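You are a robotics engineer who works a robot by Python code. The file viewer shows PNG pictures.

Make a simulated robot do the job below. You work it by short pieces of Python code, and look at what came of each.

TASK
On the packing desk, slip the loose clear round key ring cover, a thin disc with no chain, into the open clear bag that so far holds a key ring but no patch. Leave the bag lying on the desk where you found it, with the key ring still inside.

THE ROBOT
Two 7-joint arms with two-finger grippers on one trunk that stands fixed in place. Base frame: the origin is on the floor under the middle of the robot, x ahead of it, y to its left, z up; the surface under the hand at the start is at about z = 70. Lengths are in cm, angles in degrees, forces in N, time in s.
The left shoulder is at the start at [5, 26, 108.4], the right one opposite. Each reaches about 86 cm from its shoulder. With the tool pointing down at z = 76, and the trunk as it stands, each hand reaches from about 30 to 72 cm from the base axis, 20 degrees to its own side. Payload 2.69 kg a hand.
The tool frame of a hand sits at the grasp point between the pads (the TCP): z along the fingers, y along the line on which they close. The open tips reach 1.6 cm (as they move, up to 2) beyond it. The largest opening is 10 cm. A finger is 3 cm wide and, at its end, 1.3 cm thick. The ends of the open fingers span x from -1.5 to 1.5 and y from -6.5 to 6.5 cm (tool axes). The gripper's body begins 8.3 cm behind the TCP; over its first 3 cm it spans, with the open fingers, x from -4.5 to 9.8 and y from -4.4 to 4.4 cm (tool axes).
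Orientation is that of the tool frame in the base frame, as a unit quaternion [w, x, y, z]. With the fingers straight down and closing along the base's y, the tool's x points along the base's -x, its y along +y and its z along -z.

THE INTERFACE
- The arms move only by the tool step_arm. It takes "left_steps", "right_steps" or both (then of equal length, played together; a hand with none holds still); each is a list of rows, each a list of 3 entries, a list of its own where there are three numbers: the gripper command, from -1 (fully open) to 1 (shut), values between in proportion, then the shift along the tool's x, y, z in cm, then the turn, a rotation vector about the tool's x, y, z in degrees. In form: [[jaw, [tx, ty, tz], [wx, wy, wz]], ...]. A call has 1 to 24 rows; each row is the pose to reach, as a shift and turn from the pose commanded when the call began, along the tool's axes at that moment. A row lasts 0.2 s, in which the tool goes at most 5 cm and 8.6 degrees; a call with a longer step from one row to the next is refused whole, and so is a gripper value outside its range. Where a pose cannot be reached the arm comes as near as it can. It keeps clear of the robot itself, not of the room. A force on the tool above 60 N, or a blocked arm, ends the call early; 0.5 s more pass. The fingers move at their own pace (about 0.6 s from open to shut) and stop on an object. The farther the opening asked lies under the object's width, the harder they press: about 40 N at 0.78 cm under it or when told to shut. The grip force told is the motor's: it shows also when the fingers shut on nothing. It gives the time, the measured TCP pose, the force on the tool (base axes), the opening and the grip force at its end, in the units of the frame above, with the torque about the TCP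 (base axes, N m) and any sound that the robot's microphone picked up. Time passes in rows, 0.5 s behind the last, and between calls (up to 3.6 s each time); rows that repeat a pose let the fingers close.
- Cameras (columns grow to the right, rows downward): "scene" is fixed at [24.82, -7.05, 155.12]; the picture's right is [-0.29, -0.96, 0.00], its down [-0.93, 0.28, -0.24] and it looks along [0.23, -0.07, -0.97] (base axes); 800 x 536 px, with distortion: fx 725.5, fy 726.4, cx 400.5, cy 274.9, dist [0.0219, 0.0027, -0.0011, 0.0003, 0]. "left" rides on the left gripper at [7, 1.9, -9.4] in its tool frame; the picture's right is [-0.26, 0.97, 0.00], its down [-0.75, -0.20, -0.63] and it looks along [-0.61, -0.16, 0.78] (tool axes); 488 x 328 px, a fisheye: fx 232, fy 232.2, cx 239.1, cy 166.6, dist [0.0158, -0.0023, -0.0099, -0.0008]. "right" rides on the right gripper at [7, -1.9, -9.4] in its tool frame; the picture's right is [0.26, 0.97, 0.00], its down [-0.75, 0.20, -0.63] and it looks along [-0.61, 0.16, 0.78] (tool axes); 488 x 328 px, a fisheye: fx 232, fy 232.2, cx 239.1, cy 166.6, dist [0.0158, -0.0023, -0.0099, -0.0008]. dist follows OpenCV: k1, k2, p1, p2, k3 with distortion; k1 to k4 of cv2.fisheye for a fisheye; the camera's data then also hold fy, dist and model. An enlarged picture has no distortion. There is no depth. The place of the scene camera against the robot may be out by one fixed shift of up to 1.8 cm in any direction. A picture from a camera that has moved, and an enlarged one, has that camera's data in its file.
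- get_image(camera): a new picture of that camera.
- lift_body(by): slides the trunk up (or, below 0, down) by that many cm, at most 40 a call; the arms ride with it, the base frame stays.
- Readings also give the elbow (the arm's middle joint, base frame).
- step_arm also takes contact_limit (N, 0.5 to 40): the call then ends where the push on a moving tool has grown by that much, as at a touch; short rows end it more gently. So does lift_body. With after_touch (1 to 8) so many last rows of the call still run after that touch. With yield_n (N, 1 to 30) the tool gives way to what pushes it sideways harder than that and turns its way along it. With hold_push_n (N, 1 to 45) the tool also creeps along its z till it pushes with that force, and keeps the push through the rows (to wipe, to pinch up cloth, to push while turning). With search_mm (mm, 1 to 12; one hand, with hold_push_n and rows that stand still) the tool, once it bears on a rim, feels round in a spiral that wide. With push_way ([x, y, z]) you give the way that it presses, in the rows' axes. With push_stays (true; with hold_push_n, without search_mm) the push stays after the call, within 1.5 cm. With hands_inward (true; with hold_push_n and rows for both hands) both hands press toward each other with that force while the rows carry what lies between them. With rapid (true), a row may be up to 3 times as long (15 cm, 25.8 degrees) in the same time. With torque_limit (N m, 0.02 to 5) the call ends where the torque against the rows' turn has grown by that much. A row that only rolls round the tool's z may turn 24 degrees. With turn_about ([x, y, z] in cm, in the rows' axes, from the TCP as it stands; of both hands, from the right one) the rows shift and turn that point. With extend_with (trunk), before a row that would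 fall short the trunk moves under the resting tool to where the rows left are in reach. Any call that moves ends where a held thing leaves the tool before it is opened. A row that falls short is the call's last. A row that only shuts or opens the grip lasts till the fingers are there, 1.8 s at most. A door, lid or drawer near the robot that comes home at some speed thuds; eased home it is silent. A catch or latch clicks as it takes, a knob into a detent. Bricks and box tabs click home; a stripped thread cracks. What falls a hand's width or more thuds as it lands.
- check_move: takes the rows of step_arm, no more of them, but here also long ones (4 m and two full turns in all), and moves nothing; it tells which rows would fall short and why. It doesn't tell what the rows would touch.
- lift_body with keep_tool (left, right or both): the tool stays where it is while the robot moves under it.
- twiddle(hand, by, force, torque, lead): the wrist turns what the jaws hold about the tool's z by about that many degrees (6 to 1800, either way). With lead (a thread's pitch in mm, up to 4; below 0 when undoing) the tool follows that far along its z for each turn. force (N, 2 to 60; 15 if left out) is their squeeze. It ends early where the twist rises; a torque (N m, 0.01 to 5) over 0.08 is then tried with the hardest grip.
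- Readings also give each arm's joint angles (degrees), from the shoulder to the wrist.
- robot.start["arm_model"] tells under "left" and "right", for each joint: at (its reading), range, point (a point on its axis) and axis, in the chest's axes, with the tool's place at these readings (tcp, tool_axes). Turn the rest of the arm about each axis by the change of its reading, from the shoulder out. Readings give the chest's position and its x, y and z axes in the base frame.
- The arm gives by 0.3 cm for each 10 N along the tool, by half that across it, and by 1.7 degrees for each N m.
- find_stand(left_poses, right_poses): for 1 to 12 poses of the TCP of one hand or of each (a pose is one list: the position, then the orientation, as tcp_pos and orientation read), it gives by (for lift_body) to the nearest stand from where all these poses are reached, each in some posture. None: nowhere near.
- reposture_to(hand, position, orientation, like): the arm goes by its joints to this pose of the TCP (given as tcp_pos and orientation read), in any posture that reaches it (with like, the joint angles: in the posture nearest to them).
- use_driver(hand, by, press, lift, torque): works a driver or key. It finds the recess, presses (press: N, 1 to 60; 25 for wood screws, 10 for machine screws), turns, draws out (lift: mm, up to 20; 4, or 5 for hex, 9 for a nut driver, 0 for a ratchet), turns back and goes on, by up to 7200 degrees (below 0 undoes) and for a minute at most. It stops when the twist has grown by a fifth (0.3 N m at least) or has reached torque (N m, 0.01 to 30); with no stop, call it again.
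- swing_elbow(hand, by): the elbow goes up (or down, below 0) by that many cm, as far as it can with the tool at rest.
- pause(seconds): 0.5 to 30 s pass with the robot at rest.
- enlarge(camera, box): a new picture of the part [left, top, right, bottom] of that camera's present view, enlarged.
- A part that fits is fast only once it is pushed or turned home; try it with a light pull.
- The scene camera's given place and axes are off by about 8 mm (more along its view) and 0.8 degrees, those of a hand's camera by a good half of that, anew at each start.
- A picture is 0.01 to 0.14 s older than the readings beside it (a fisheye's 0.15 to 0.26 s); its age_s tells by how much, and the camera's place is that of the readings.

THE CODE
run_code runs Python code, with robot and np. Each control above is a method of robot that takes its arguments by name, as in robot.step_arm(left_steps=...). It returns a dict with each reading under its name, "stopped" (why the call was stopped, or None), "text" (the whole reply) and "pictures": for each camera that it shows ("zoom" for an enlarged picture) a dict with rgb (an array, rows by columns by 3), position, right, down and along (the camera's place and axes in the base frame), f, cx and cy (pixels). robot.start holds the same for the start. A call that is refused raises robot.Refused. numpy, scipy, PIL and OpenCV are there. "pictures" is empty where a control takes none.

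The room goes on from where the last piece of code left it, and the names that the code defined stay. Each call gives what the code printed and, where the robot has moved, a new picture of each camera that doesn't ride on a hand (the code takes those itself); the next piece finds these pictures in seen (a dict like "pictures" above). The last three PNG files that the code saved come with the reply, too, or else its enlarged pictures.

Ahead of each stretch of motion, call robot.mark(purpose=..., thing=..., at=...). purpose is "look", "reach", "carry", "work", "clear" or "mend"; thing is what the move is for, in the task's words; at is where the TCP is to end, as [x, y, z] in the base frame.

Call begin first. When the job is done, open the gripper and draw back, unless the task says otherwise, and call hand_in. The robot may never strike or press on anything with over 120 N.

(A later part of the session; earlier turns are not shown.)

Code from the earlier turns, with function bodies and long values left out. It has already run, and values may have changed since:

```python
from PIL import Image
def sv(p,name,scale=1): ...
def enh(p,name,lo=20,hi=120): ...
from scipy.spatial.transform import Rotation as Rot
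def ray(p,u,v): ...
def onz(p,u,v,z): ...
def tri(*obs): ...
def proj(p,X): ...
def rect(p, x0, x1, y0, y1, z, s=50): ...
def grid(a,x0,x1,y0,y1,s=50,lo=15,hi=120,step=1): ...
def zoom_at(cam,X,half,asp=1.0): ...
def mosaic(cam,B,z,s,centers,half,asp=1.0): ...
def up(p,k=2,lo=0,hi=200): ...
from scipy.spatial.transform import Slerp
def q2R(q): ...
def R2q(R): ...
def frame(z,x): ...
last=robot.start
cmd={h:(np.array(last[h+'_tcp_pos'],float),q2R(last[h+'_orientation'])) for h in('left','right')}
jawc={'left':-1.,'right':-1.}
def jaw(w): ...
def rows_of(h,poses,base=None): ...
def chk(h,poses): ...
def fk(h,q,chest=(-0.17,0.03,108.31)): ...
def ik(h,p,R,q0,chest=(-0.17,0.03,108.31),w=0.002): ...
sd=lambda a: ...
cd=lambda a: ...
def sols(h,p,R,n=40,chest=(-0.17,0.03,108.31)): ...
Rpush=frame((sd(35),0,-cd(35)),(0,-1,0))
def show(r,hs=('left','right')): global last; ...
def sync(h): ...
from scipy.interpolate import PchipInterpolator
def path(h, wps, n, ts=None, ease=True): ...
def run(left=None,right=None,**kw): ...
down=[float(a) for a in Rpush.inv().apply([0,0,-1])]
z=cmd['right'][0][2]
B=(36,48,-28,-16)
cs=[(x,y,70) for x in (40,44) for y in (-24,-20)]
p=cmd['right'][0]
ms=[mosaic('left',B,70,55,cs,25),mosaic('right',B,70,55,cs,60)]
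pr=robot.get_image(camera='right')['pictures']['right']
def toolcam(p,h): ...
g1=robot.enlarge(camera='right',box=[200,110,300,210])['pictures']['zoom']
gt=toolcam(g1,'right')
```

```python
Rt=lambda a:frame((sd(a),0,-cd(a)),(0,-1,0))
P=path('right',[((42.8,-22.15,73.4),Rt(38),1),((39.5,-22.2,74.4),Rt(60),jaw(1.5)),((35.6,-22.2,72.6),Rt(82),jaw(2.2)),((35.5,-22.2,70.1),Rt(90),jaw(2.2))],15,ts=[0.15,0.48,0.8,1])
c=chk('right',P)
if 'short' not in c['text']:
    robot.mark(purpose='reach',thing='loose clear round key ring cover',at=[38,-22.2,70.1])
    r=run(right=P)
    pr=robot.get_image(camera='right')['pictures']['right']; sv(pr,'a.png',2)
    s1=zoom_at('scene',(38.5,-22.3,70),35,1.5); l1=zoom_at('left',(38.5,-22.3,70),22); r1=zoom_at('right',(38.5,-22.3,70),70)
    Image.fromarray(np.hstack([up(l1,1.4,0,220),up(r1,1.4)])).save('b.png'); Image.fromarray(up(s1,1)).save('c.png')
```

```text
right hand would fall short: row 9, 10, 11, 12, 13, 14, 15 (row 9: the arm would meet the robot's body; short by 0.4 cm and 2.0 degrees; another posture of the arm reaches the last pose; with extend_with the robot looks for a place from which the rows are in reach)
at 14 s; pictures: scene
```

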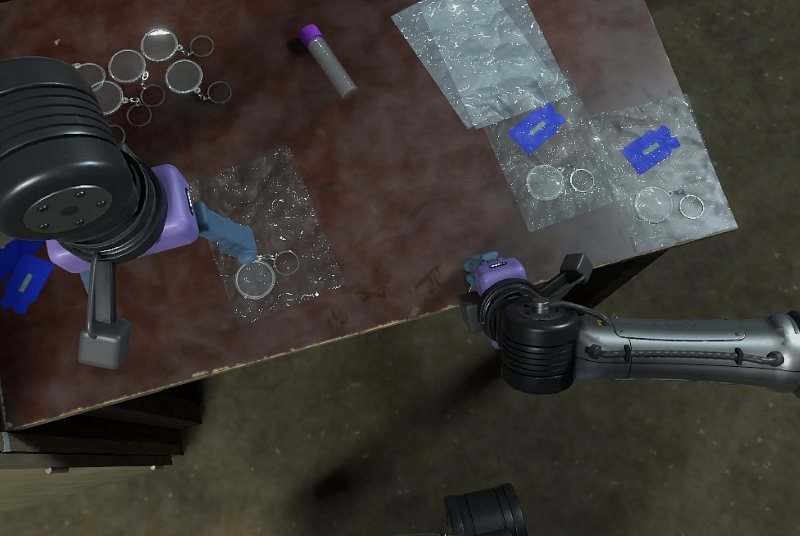

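```python
Rz=lambda a:Rot.from_euler('z',a,degrees=True)
def pinch_path(yaw,pit=90,xb=36.0):
    Ry=lambda a,f:Rz(yaw*f)*Rt(a)
    yb=-22.2-1.2*sd(yaw)
    return path('right',[((42.8,-22.15,73.4),Ry(38,0.1),1),((39.8,-22.2,74.4),Ry(58,.55),jaw(1.5)),((xb+.2,yb,72.6),Ry(pit-8,.9),jaw(2.2)),((xb,yb,70.1),Ry(pit,1),jaw(2.2))],15,ts=[0.15,0.48,0.8,1])
for yaw in (0,10,20,30,45,-15):
    for pit in (90,80):
        print(yaw,pit,end=' '); chk('right',pinch_path(yaw,pit))
q=np.array(last['right_joint angles'])
for p,R,_ in pinch_path(0):
    q,e,el=ik('right',np.array(p),R,q); print(p,q.round(0),round(e,2),el.round(0),fk('right',q)[2][5].round(0))
pr=robot.get_image(camera='right')['pictures']['right']
print(onz(robot.start['pictures']['scene'],485,510,70),onz(robot.start['pictures']['scene'],485,510,40))
print(tri((robot.start['pictures']['scene'],485,512),(pr,900/2,385/2)))
```

```text
0 90 right hand would fall short: row 10, 11, 12, 13, 14, 15 (row 10: the arm would meet the robot's body; short by 1.2 cm and 7.0 degrees; another posture of the arm reaches the last pose; with extend_with the robot looks for a place from which the rows are in reach)
0 80 right hand would fall short: row 10, 11, 12, 13, 14, 15 (row 10: the arm would meet the robot's body; short by 0.6 cm and 2.0 degrees; another posture of the arm reaches the last pose; with extend_with the robot looks for a place from which the rows are in reach)
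10 90 every row is in reach
10 80 every row is in reach
20 90 every row is in reach
20 80 every row is in reach
30 90 every row is in reach
30 80 every row is in reach
45 90 every row is in reach
45 80 every row is in reach
-15 90 right hand would fall short: row 9, 10, 11, 12, 13, 14, 15 (row 9: the arm would meet the robot's body; short by 1.4 cm and 7.0 degrees; the last pose is in reach with the trunk moved by 10.0 cm; with extend_with the robot looks for a place from which the rows are in reach)
-15 80 right hand would fall short: row 9, 10, 11, 12, 13, 14, 15 (row 9: the arm would meet the robot's body; short by 1.1 cm and 3.0 degrees; the last pose is in reach with the trunk moved by 15.0 cm; with extend_with the robot looks for a place from which the rows are in reach)
[ 42.79 -22.07  72.2 ] [ 43.  54. -78. 127.  17. -75. -12.] 0.0 [ 19. -52.  93.] [ 31. -22.  89.]
[ 42.8  -22.1   72.62] [ 43.  55. -78. 127.  17. -75. -12.] 0.0 [ 19. -52.  93.] [ 31. -22.  89.]
[ 42.8  -22.13  73.11] [ 43.  55. -78. 128.  16. -75. -11.] 0.0 [ 19. -52.  94.] [ 30. -22.  89.]
[ 42.78 -22.16  73.51] [ 43.  55. -78. 129.  13. -75. -10.] 0.0 [ 19. -52.  94.] [ 30. -22.  89.]
[ 42.35 -22.17  73.87] [ 40.  56. -80. 131.   5. -75.  -7.] 0.0 [ 18. -52.  93.] [ 28. -22.  89.]
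[ 41.38 -22.19  74.2 ] [ 37.  57. -81. 133.  -5. -75.  -3.] 0.0 [ 17. -53.  93.] [ 26. -22.  87.]
[ 40.16 -22.2   74.39] [ 33.  57. -83. 134. -18. -76.   1.] 0.0 [ 16. -53.  92.] [ 23. -22.  86.]
[ 38.91 -22.2   74.26] [ 29.  57. -86. 133. -32. -77.   6.] 0.0 [ 14. -53.  91.] [ 21. -22.  83.]
[ 37.45 -22.2   73.71] [ 25.  56. -89. 130. -47. -78.  12.] 0.0 [ 13. -52.  90.] [ 18. -22.  80.]
[ 36.44 -22.2   73.01] [ 22.  55. -92. 125. -59. -81.  17.] 0.0 [ 13. -52.  89.] [ 16. -22.  77.]
[ 36.15 -22.2   72.35] [ 21.  53. -93. 121. -66. -82.  21.] 0.0 [ 12. -51.  88.] [ 16. -22.  75.]
[ 36.07 -22.2   71.65] [ 20.  52. -93. 118. -69. -83.  23.] 0.0 [ 12. -51.  88.] [ 16. -22.  73.]
[ 36.02 -22.2   71.02] [ 20.  51. -94. 115. -72. -84.  25.] 0.0 [ 12. -50.  87.] [ 16. -22.  72.]
[ 36.   -22.2   70.52] [ 19.  50. -94. 113. -73. -85.  26.] 0.0 [ 12. -50.  87.] [ 16. -22.  71.]
[ 36.  -22.2  70.1] [ 19.  49. -94. 112. -75. -85.  27.] 0.0 [ 12. -50.  86.] [ 16. -22.  70.]
[ 16.25 -14.35  70.  ] [ 13.23 -16.92  40.  ]
(array([ 12.9 , -16.73,  35.97]), [0.57, 0.57])
at 14 s; pictures: scene
```

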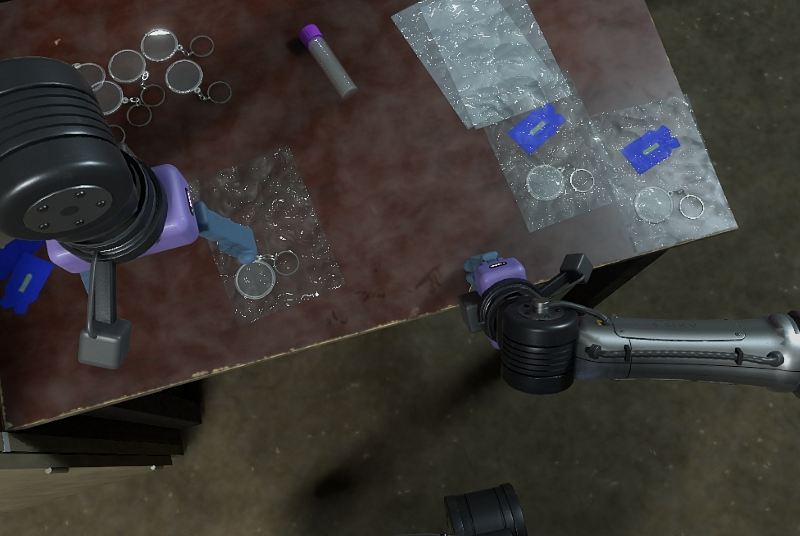

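```python
yaw=10; Ry=lambda a,f:Rz(yaw*f)*Rt(a); Rpin=Ry(90,1)
P=path('right',[((42.85,-22.15,73.4),Ry(38,0.1),1),((39.6,-22.5,74.5),Ry(58,.6),jaw(1.5)),((35.9,-23.1,72.7),Ry(82,1),jaw(2.2)),((35.8,-23.1,70.1),Rpin,jaw(2.2))],15,ts=[0.15,0.48,0.8,1])
c=chk('right',P)
if 'short' not in c['text']:
    robot.mark(purpose='reach',thing='loose clear round key ring cover',at=[37.9,-22.7,70.1])
    r=run(right=P)
    pr=robot.get_image(camera='right')['pictures']['right']; sv(pr,'a.png',2)
    s1=zoom_at('scene',(38.5,-22.3,70),35,1.5); l1=zoom_at('left',(38.5,-22.3,70),22); r1=zoom_at('right',(38.5,-22.3,70),70)
    Image.fromarray(np.hstack([up(l1,1.4,0,220),up(r1,1.4)])).save('b.png'); Image.fromarray(up(s1,1)).save('c.png')
```

```text
every row is in reach
t 17.6 stopped None
right [35.68, -23.0, 70.09] z [0.98 0.18 0.01] F [0.1, 0.4, 0.8] w 2.1 g 0.1 q [15.7, 55.6, -90.3, 111.8, -82.9, -73.2, 34.2]
["right joints allow a turn about the tool's z of: [130.0, -200.0]", 'chest position: [-0.17, 0.03, 108.33]']
at 18 s; pictures: scene, a.png, b.png, c.png
```

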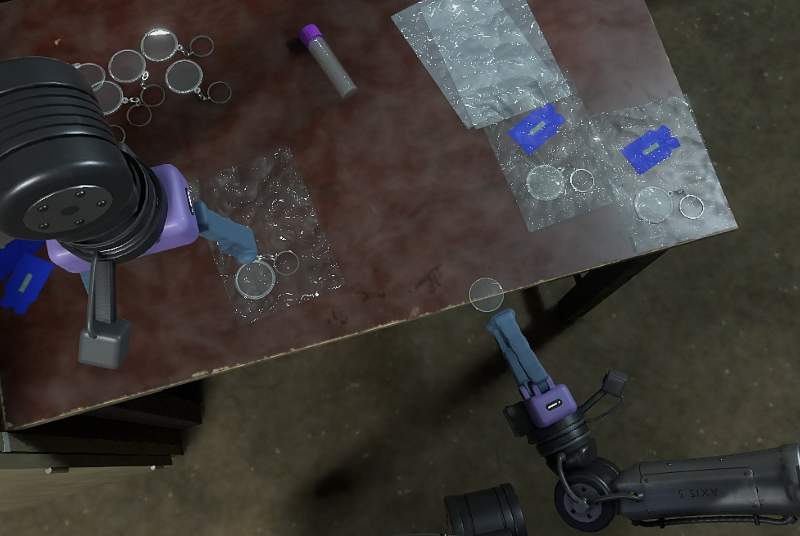

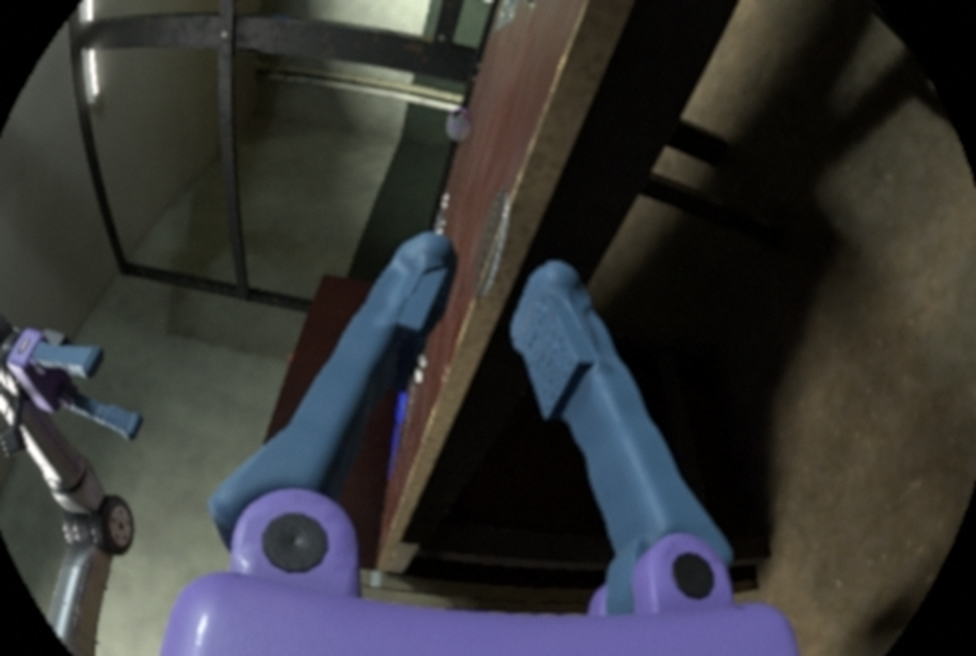

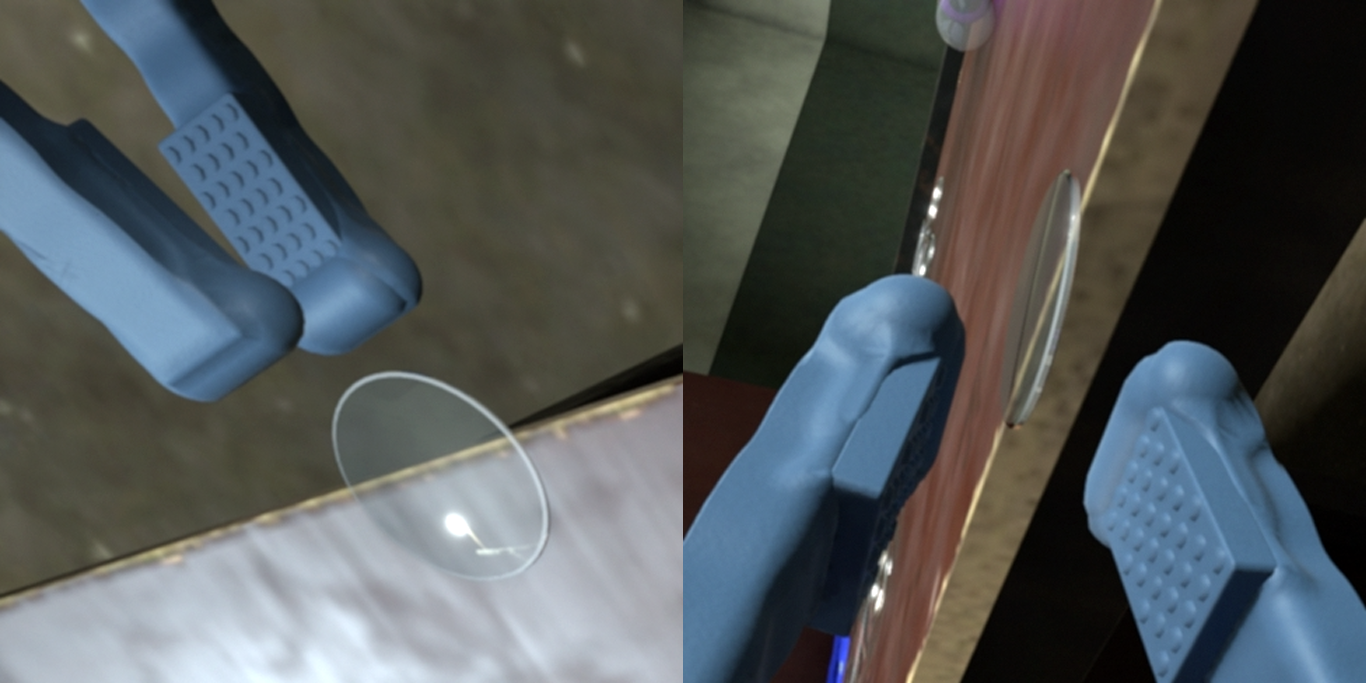

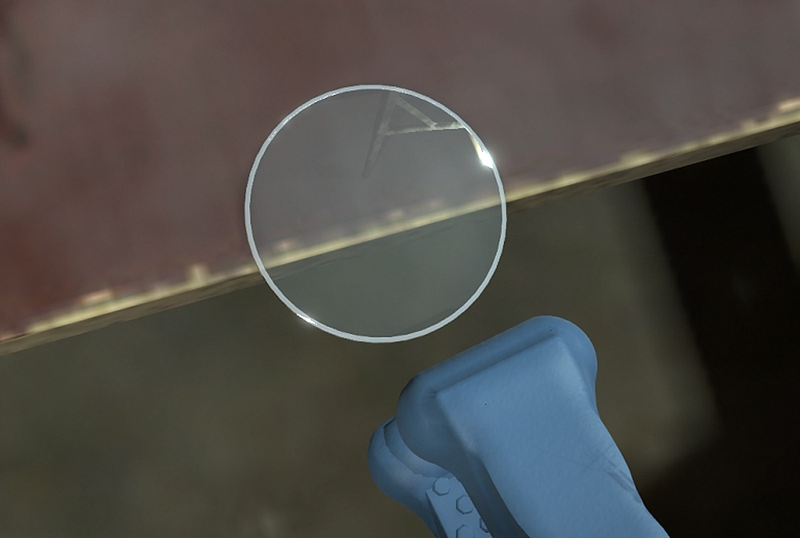

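```python
a=onz(s1,440,410,71.78);b=onz(s1,556,358,71.78);c=onz(s1,376,213,70.1);e=onz(s1,390,238,70); lo=onz(s1,408,456,68.42)
print(a,b,(a+b)/2,'lower left',lo,'disc',c,'edge',e, 'r',np.linalg.norm(onz(s1,556,316,71.78)-b))
print('disc from bar, tool axes',Rpin.inv().apply(c-(a+b)/2))
rt=toolcam(r1,'right')
# disc ellipse centre, fingers' sphere centres
for nm,uv,zz in [('disc',(1042,299),4.9),('up',(905,328),1.25),('low',(1182,386),1.25)]:
    o,d=ray(rt,(uv[0]-683)/1.4,uv[1]/1.4); print(nm,o+d*(zz-o[2])/d[2])
```

```text
[ 36.05 -21.84  71.78] [ 36.31 -23.79  71.78] [ 36.18 -22.81  71.78] lower left [ 35.94 -21.71  68.42] disc [ 39.54 -22.16  70.1 ] edge [ 39.11 -22.26  70.  ] r 0.654881991304771
disc from bar, tool axes [-0.06  1.68  3.43]
disc [-0.21  0.41  4.9 ]
up [ 0.85 -1.65  1.25]
low [0.94 1.75 1.25]
at 18 s; pictures: none, as the robot has not moved
```

```python
r=run(right=path('right',[((37.8,-22.75,69.9),Rpin,jaw(1.4))],7),contact_limit=2.5)
s1=zoom_at('scene',(38.5,-22.3,70),30,1.5); l1=zoom_at('left',(39,-22.3,70),20); r1=robot.enlarge(camera='right',box=[200,100,300,200])['pictures']['zoom']
Image.fromarray(up(l1,1.6,0,220)).save('a.png');Image.fromarray(up(r1,2)).save('b.png'); Image.fromarray(up(s1,1)).save('c.png')
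```

```text
t 19.7 stopped None
right [37.86, -22.66, 69.82] z [0.98 0.18 0.  ] F [-0.2, 0.0, 0.8] w 1.39 g 0.0 q [17.4, 54.3, -88.9, 110.1, -81.1, -70.9, 34.4]
["right joints allow a turn about the tool's z of: [130.0, -210.0]", 'chest position: [-0.17, 0.03, 108.33]']
at 20 s; pictures: scene, a.png, b.png, c.png
```

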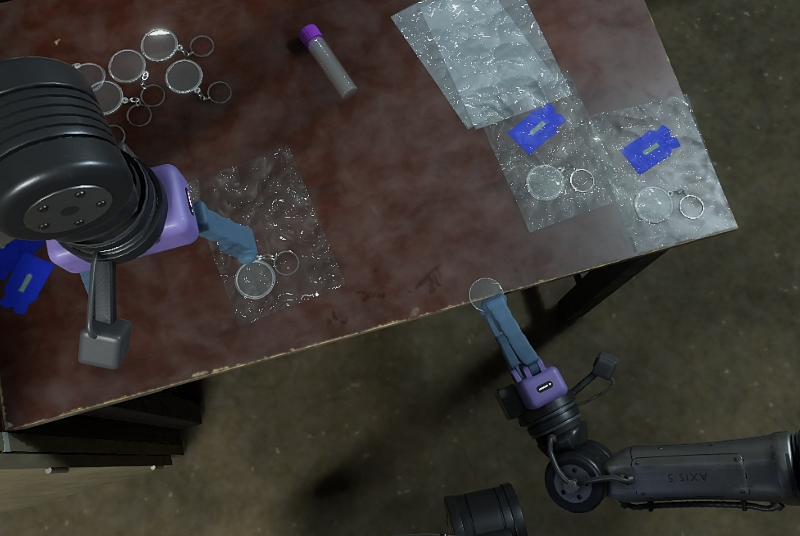

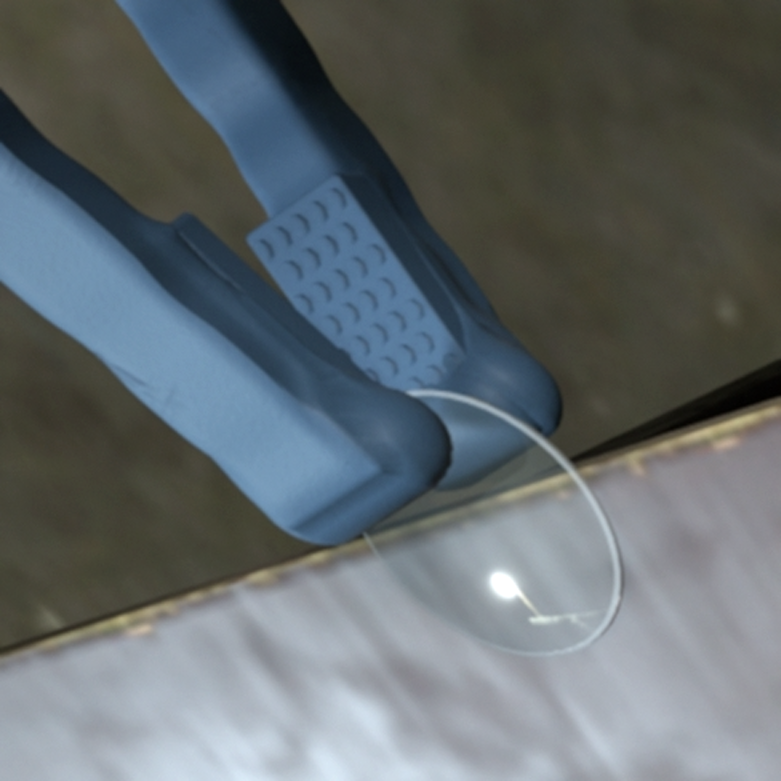

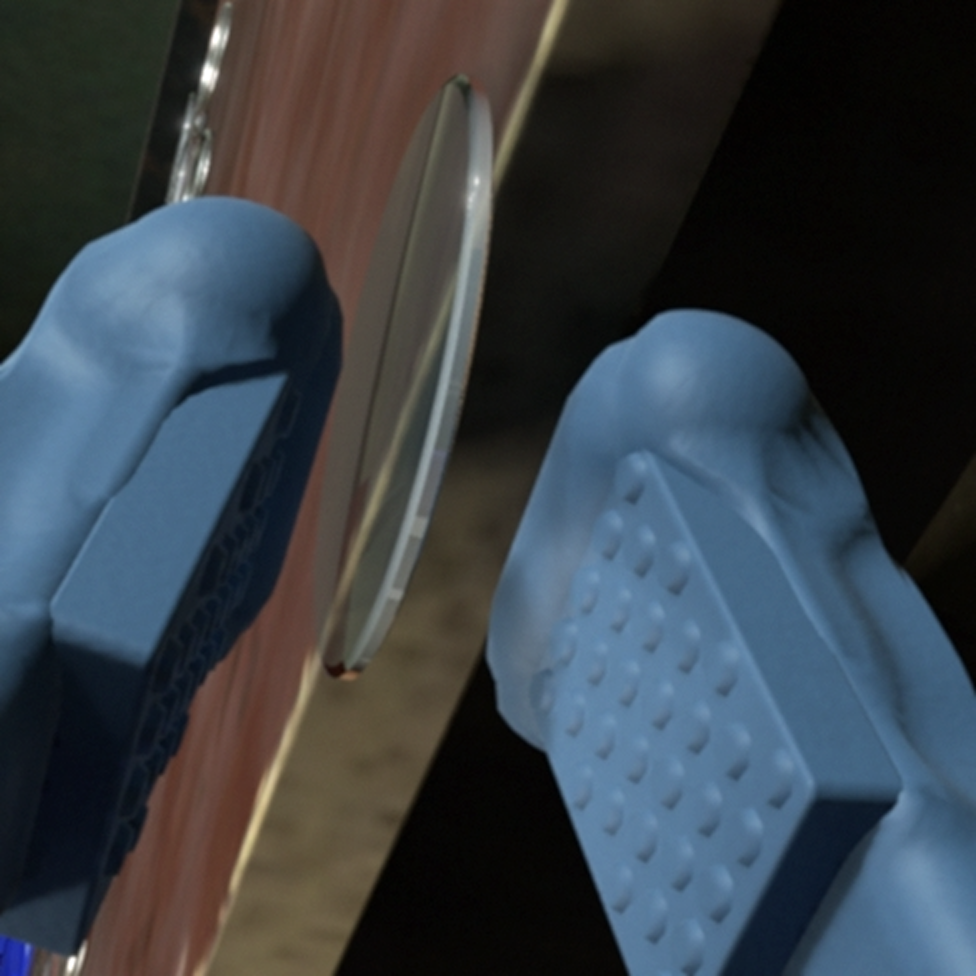

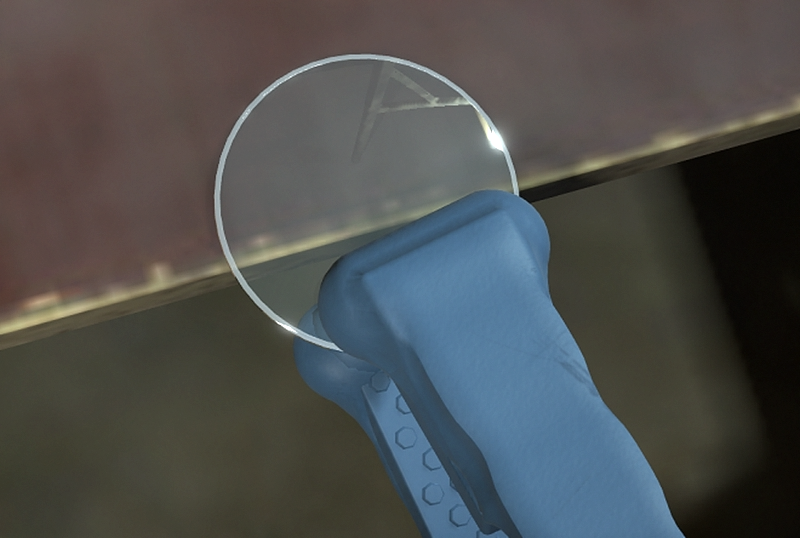

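```python
a=onz(s1,368,302,71.17);b=onz(s1,501,240,71.17);c=onz(s1,367,204,69.95);e=onz(s1,380,235,69.85)
print(a,b,c,e,'gap',e[0]-b[0]-0.65,'disc from bar',Rpin.inv().apply(c-(a+b)/2))
pg=np.array([37.95,-22.72,70.05])
r=run(right=[(pg-[0.08,0,0.05],Rpin,jaw(0.9)),(pg,Rpin,jaw(0.4)),(pg,Rpin,1),(pg,Rpin,1),(pg,Rpin,1)])
s1=zoom_at('scene',(38.5,-22.3,70),30,1.5); l1=zoom_at('left',(39,-22.3,70),20); r1=robot.enlarge(camera='right',box=[200,100,300,200])['pictures']['zoom']
Image.fromarray(np.hstack([up(l1,1.4,0,220),up(r1,1.4)])).save('b.png'); Image.fromarray(up(s1,1)).save('c.png')
```

```text
[ 38.09 -21.56  71.17] [ 38.38 -23.52  71.17] [ 39.57 -22.18  69.95] [ 39.13 -22.23  69.85] gap 0.09430879929732183 disc from bar [-0.12  1.22  1.37]
t 21.1 stopped None
right [38.06, -22.5, 70.13] z [0.98 0.18 0.  ] F [0.5, 0.4, 0.3] w 0.14 g 36.2 q [17.5, 54.4, -88.7, 110.3, -80.8, -70.7, 34.1]
["right joints allow a turn about the tool's z of: [140.0, -210.0]", 'chest position: [-0.17, 0.03, 108.33]']
at 21 s; pictures: scene, b.png, c.png
```

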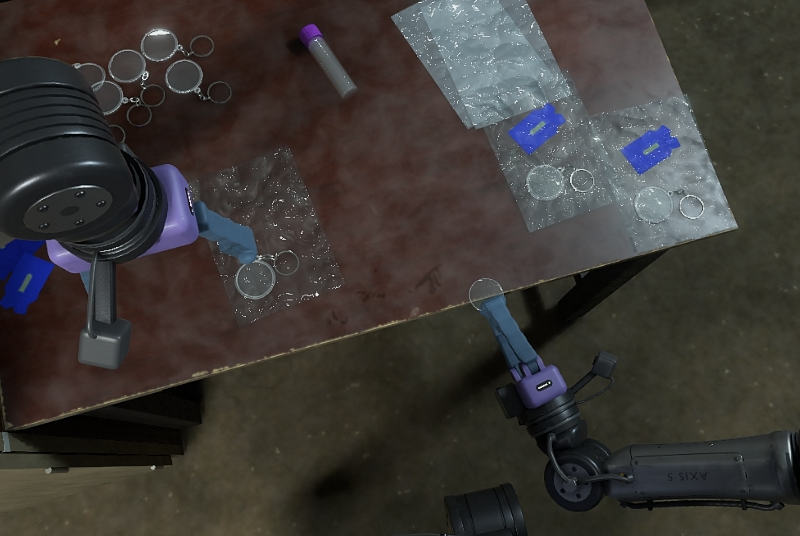

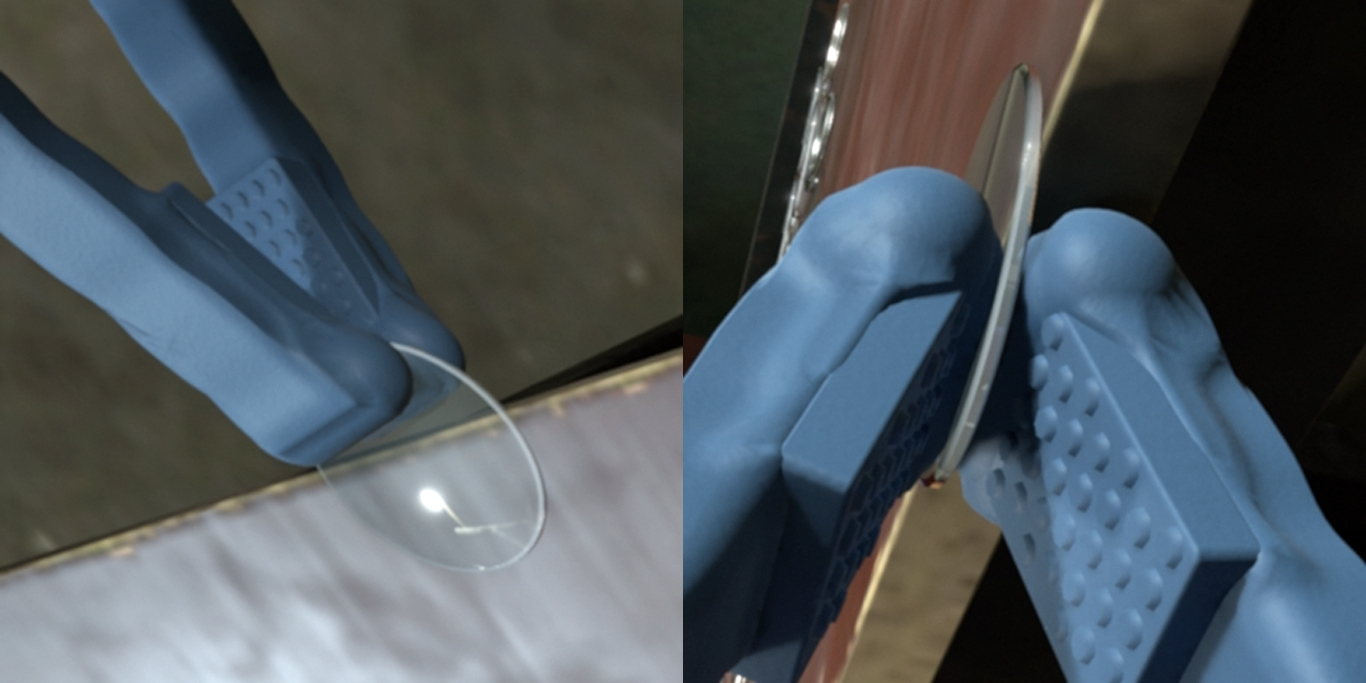

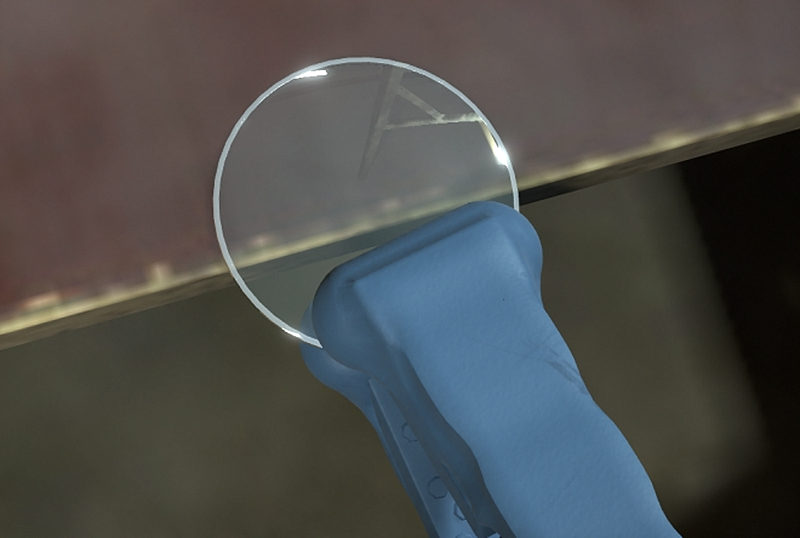

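```python
BY=7.2; ax=np.array([cd(BY),sd(BY),0]); lat=np.array([-sd(BY),cd(BY),0]); upv=np.array([0,0,1.])
RL=lambda a,y=BY:Rz(y)*frame((sd(a),0,-cd(a)),(-cd(a),0,-sd(a)))
Rwait=Rz(BY)*frame((0,sd(35),-cd(35)),(0,-1,0))
sl=Slerp([0,1],Rot.concatenate([Rpin,Rwait]))
PR=path('right',[((37.95,-22.72,73),sl(0.04),1),((47,-20,81),sl(0.5),1),((60,-15,84),Rwait,1)],20,ts=[0.14,0.56,1])
pinch=np.array([62.3,2.1])
PL=path('left',[((58,3,84),RL(0),jaw(5)),((*pinch,74.5),RL(0),jaw(4.5))],20,ts=[0.65,1])
chk('right',PR); chk('left',PL+[((*pinch,71.5),RL(0),0)])
q=np.array(last['left_joint angles'])
for p,R,_ in PL[4::5]+[((*pinch,71.9),RL(0),0),((58,1.5,79),RL(30),0),((53,1,83),RL(60),0)]:
    q,e,el=ik('left',np.array(p),R,q); print(p,q.round(0),round(e,2),el.round(0))
```

```text
every row is in reach
every row is in reach
[48.12  5.26 96.37] [ 96.  19. -83.  90.  96. -99.  74.] 0.0 [ 37.  35. 112.]
[55.5   3.55 87.85] [ 89.  11. -88.  70.  89. -91.  65.] 0.0 [ 38.  30. 108.]
[60.67  2.43 78.78] [ 82.   0. -92.  47.  85. -83.  54.] 0.0 [ 37.  24. 103.]
[62.3  2.1 74.5] [ 78.  -7. -93.  31.  85. -79.  46.] 0.0 [ 37.  20. 101.]
(np.float64(62.3), np.float64(2.1), 71.9) [ 75.  -9. -93.  26.  84. -77.  43.] 0.0 [ 36.  19. 100.]
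(58, 1.5, 79) [ 79.  10. -96.  83.  50. -78.  86.] 0.0 [ 37.  30. 102.]
(53, 1, 83) [  79.   10. -106.  103.   18.  -94.  109.] 0.0 [ 37.  30. 102.]
at 21 s; pictures: scene
```

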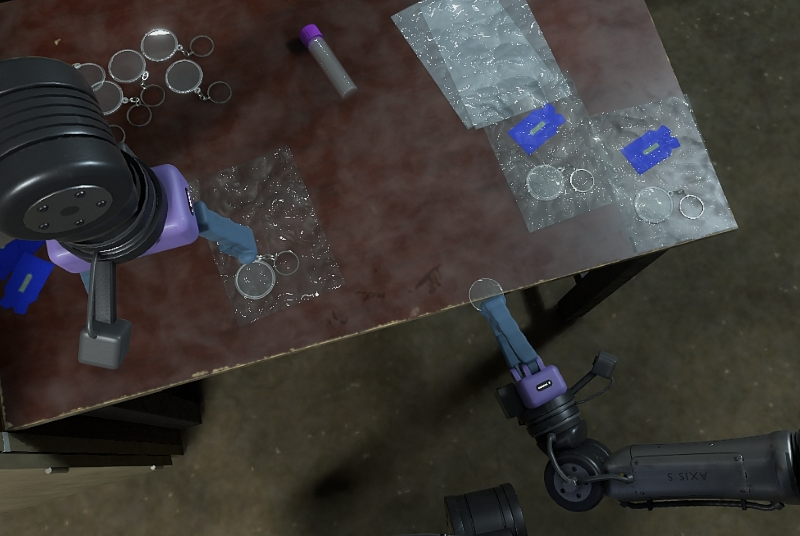

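```python
robot.mark(purpose='carry',thing='loose clear round key ring cover',at=[60,-15,84])
r=run(left=PL,right=PR)
pl=robot.get_image(camera='left')['pictures']['left']; pr=robot.get_image(camera='right')['pictures']['right']
Image.fromarray(np.vstack([up(pl,2),up(pr,2)])).save('a.png')
l1=zoom_at('left',(63,2.2,70),90); r1=zoom_at('right',(62,2.2,71),50)
Image.fromarray(up(l1,2,10,150)).save('b.png');Image.fromarray(up(r1,2,10,150)).save('c.png')
```

```text
t 25.6 stopped None
left [62.3, 2.03, 74.51] z [ 0.  0. -1.] F [-0.6, -0.9, -0.8] w 4.69 g 0.1 q [76.8, -6.3, -90.1, 32.0, 82.0, -79.6, 46.1]
right [60.02, -15.0, 84.16] z [-0.07  0.57 -0.82] F [0.0, 0.0, -0.4] w 0.14 g 35.8 q [79.2, 32.3, -83.7, 65.0, 114.1, -72.9, -70.8]
["left joints allow a turn about the tool's z of: [210.0, -120.0]", "right joints allow a turn about the tool's z of: [260.0, -100.0]", 'chest position: [-0.09, -0.03, 108.38]']
at 26 s; pictures: scene, a.png, b.png, c.png
```

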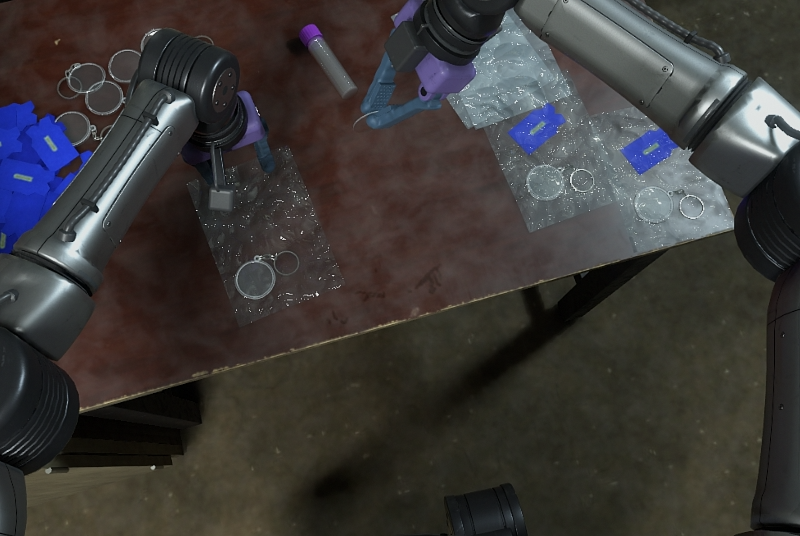

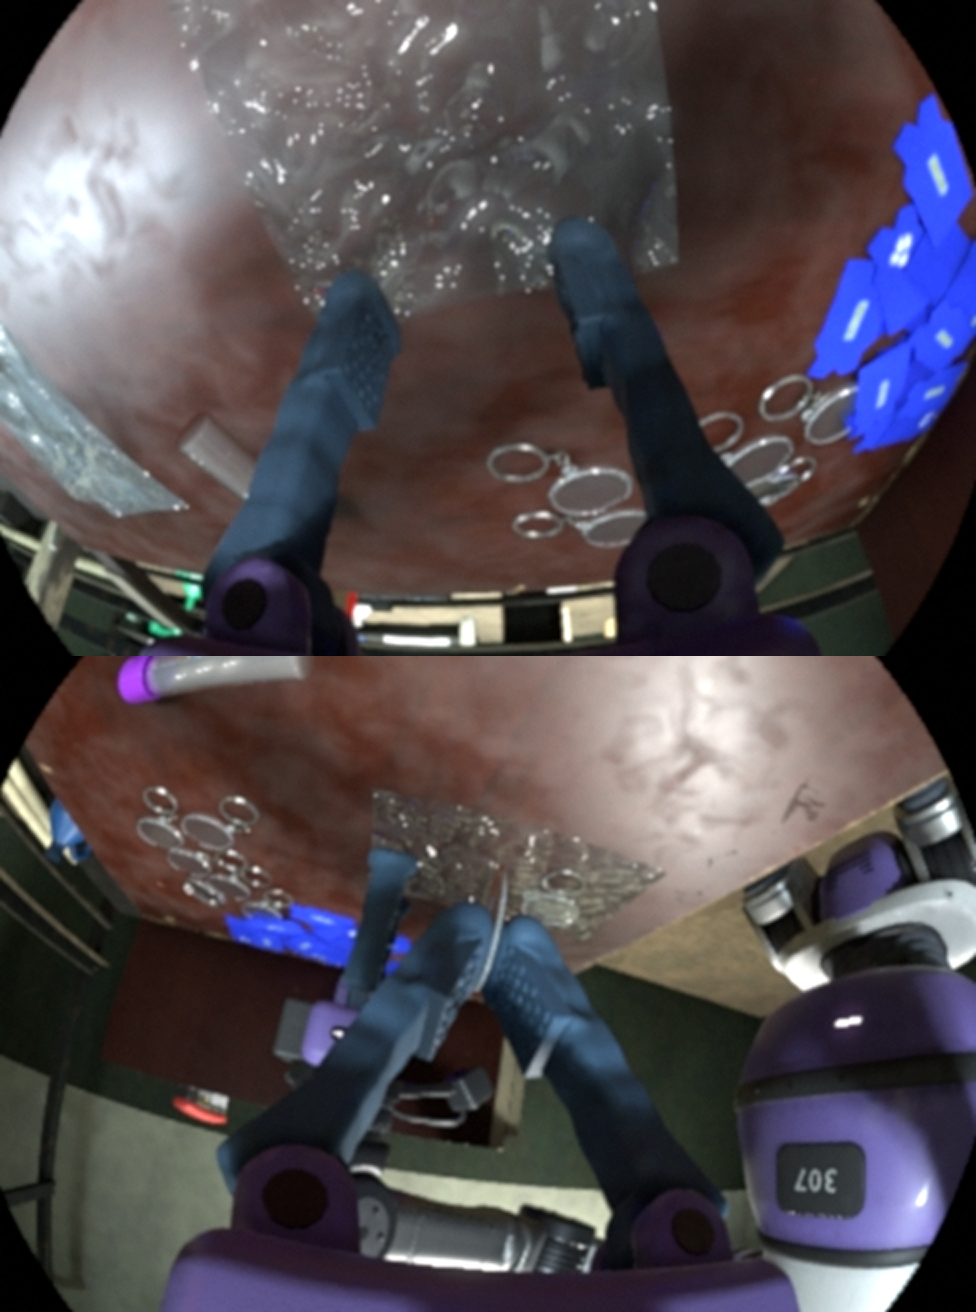

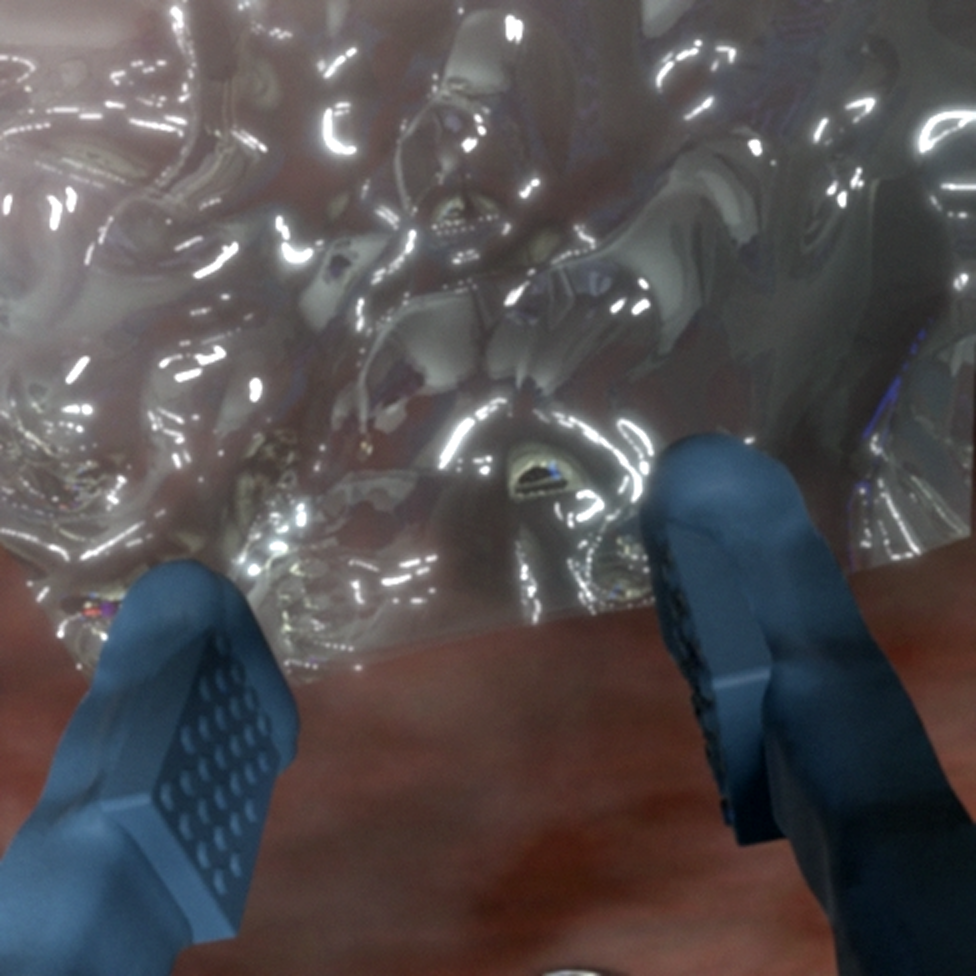

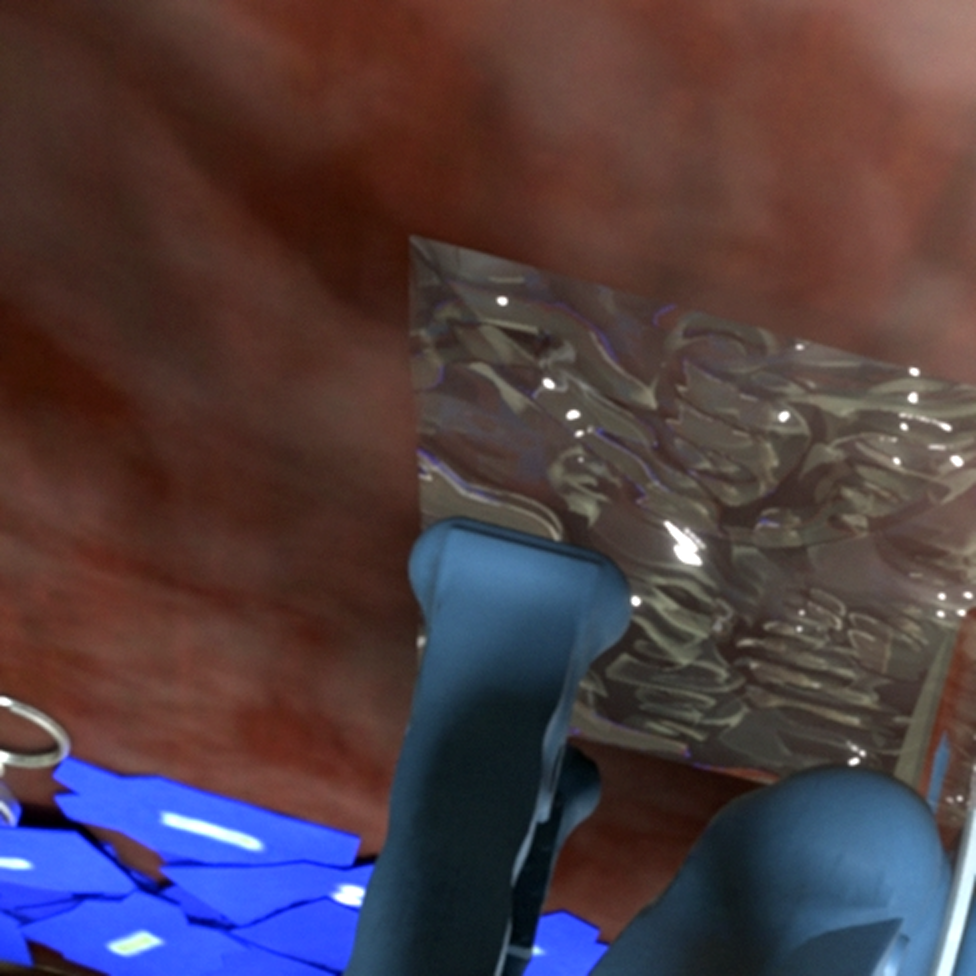

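```python
print('lip',onz(l1,500/2,628/2,70),onz(l1,972/2,536/2,69.9), onz(r1,411/2,235/2,69.9))
robot.mark(purpose='reach',thing='open clear bag',at=[62.3,2.1,71.9])
r=run(left=[((*pinch,z),RL(0),jaw(4.5)) for z in (74.0,73.5,73.0,72.7,72.5,72.35,72.2,72.05,71.9,71.75,71.6)],contact_limit=3)
l1=zoom_at('left',(63,2.2,70),100); r1=zoom_at('right',(62,2.2,71),40)
Image.fromarray(np.hstack([up(l1,1.5,10,150),up(r1,1.5,10,150)])).save('b.png')
```

```text
lip [64.72  2.14 70.  ] [64.08  9.32 69.9 ] [64.71 -2.6  69.9 ]
t 28.3 stopped stopped in row 11 (left hand): the force on the tool changed by as much as was asked; the commanded pose now lies on the row's line, as far along as the tool got
left [62.26, 2.21, 72.17] z [ 0.  0. -1.] F [-0.9, -0.4, 1.5] w 4.2 g 0.0 q [74.6, -8.3, -90.0, 27.6, 80.9, -77.5, 43.9]
["left joints allow a turn about the tool's z of: [210.0, -130.0]", 'chest position: [-0.08, -0.02, 108.37]', "stopped in row 11 (left hand): the force on the tool changed by as much as was asked; the commanded pose now lies on the row's line, as far along as the tool got"]
at 28 s; pictures: scene, b.png
```

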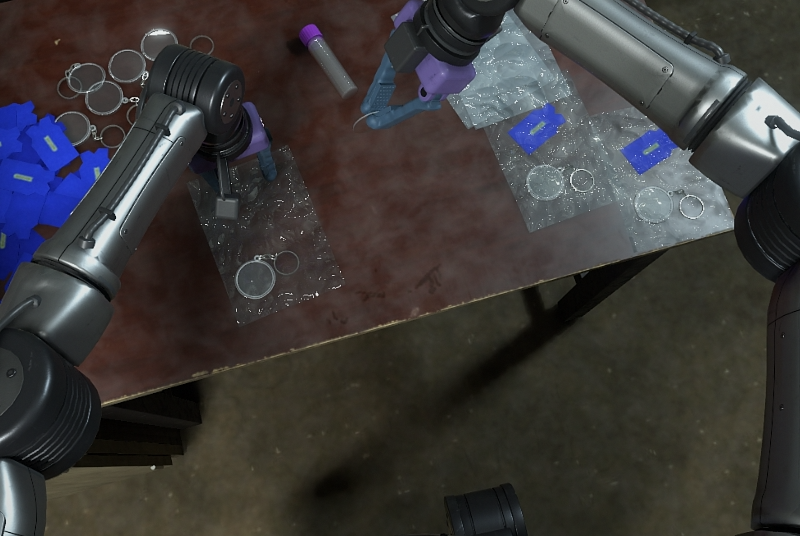

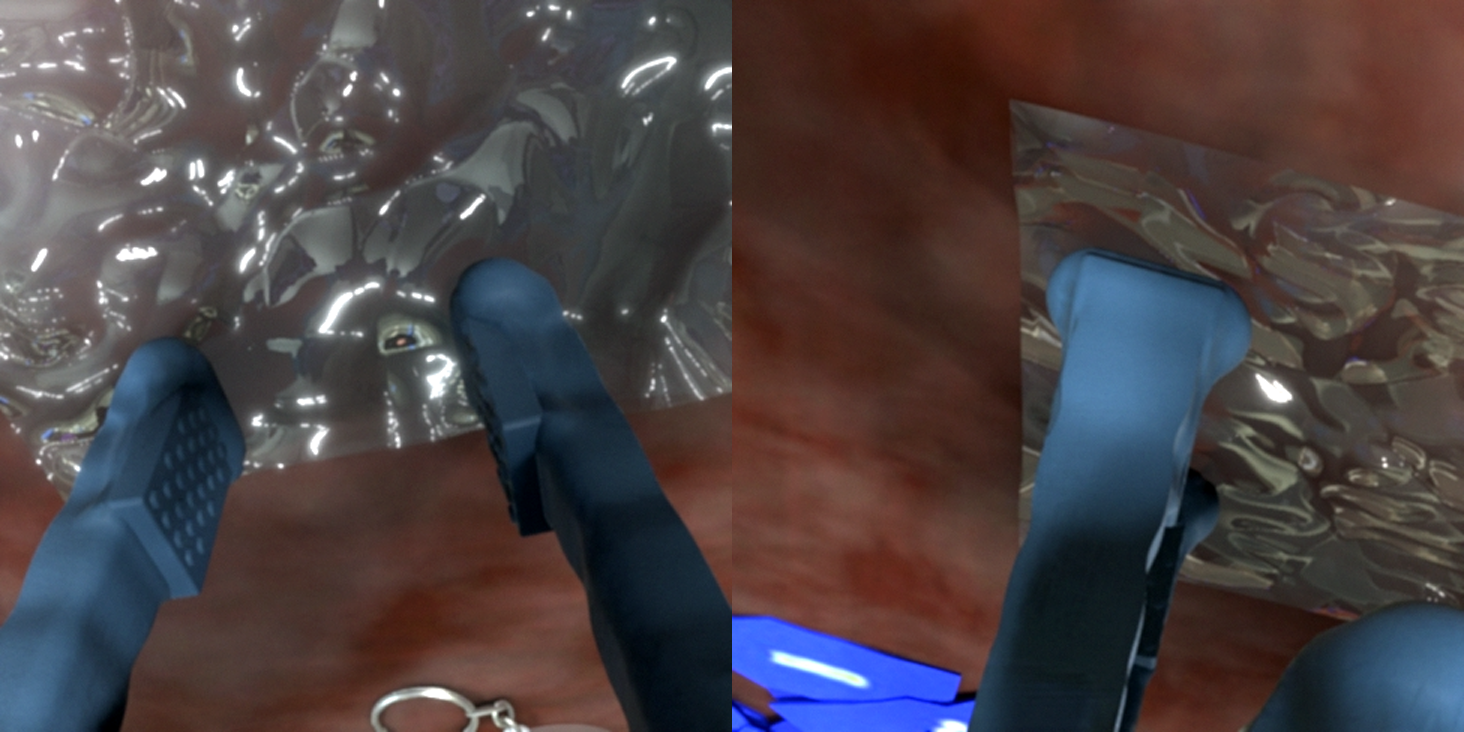

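```python
robot.mark(purpose='work',thing='open clear bag',at=[62.3,2.1,72.1])
p=cmd['left'][0]
r=run(left=[(p,RL(0),jaw(w)) for w in (4.4,3.6,2.8,2.0,1.2,0,0,0)],hold_push_n=3)
l1=zoom_at('left',(63,2.2,70),110); r1=zoom_at('right',(62,2.2,71),40); s1=zoom_at('scene',(60,2,70),50,1.5)
Image.fromarray(np.hstack([up(l1,1.6,10,150),up(r1,1.6,10,150)])).save('b.png'); Image.fromarray(up(s1,1.2,10,130)).save('c.png')
```

```text
t 54.0 stopped None
left [62.31, 2.01, 71.74] z [-0.  0. -1.] F [-0.5, -0.2, 3.6] w 0.16 g 9.6 q [74.1, -8.9, -89.3, 26.4, 80.0, -77.4, 43.4]
["left joints allow a turn about the tool's z of: [210.0, -130.0]", 'chest position: [-0.1, -0.02, 108.38]']
at 54 s; pictures: scene, b.png, c.png
```

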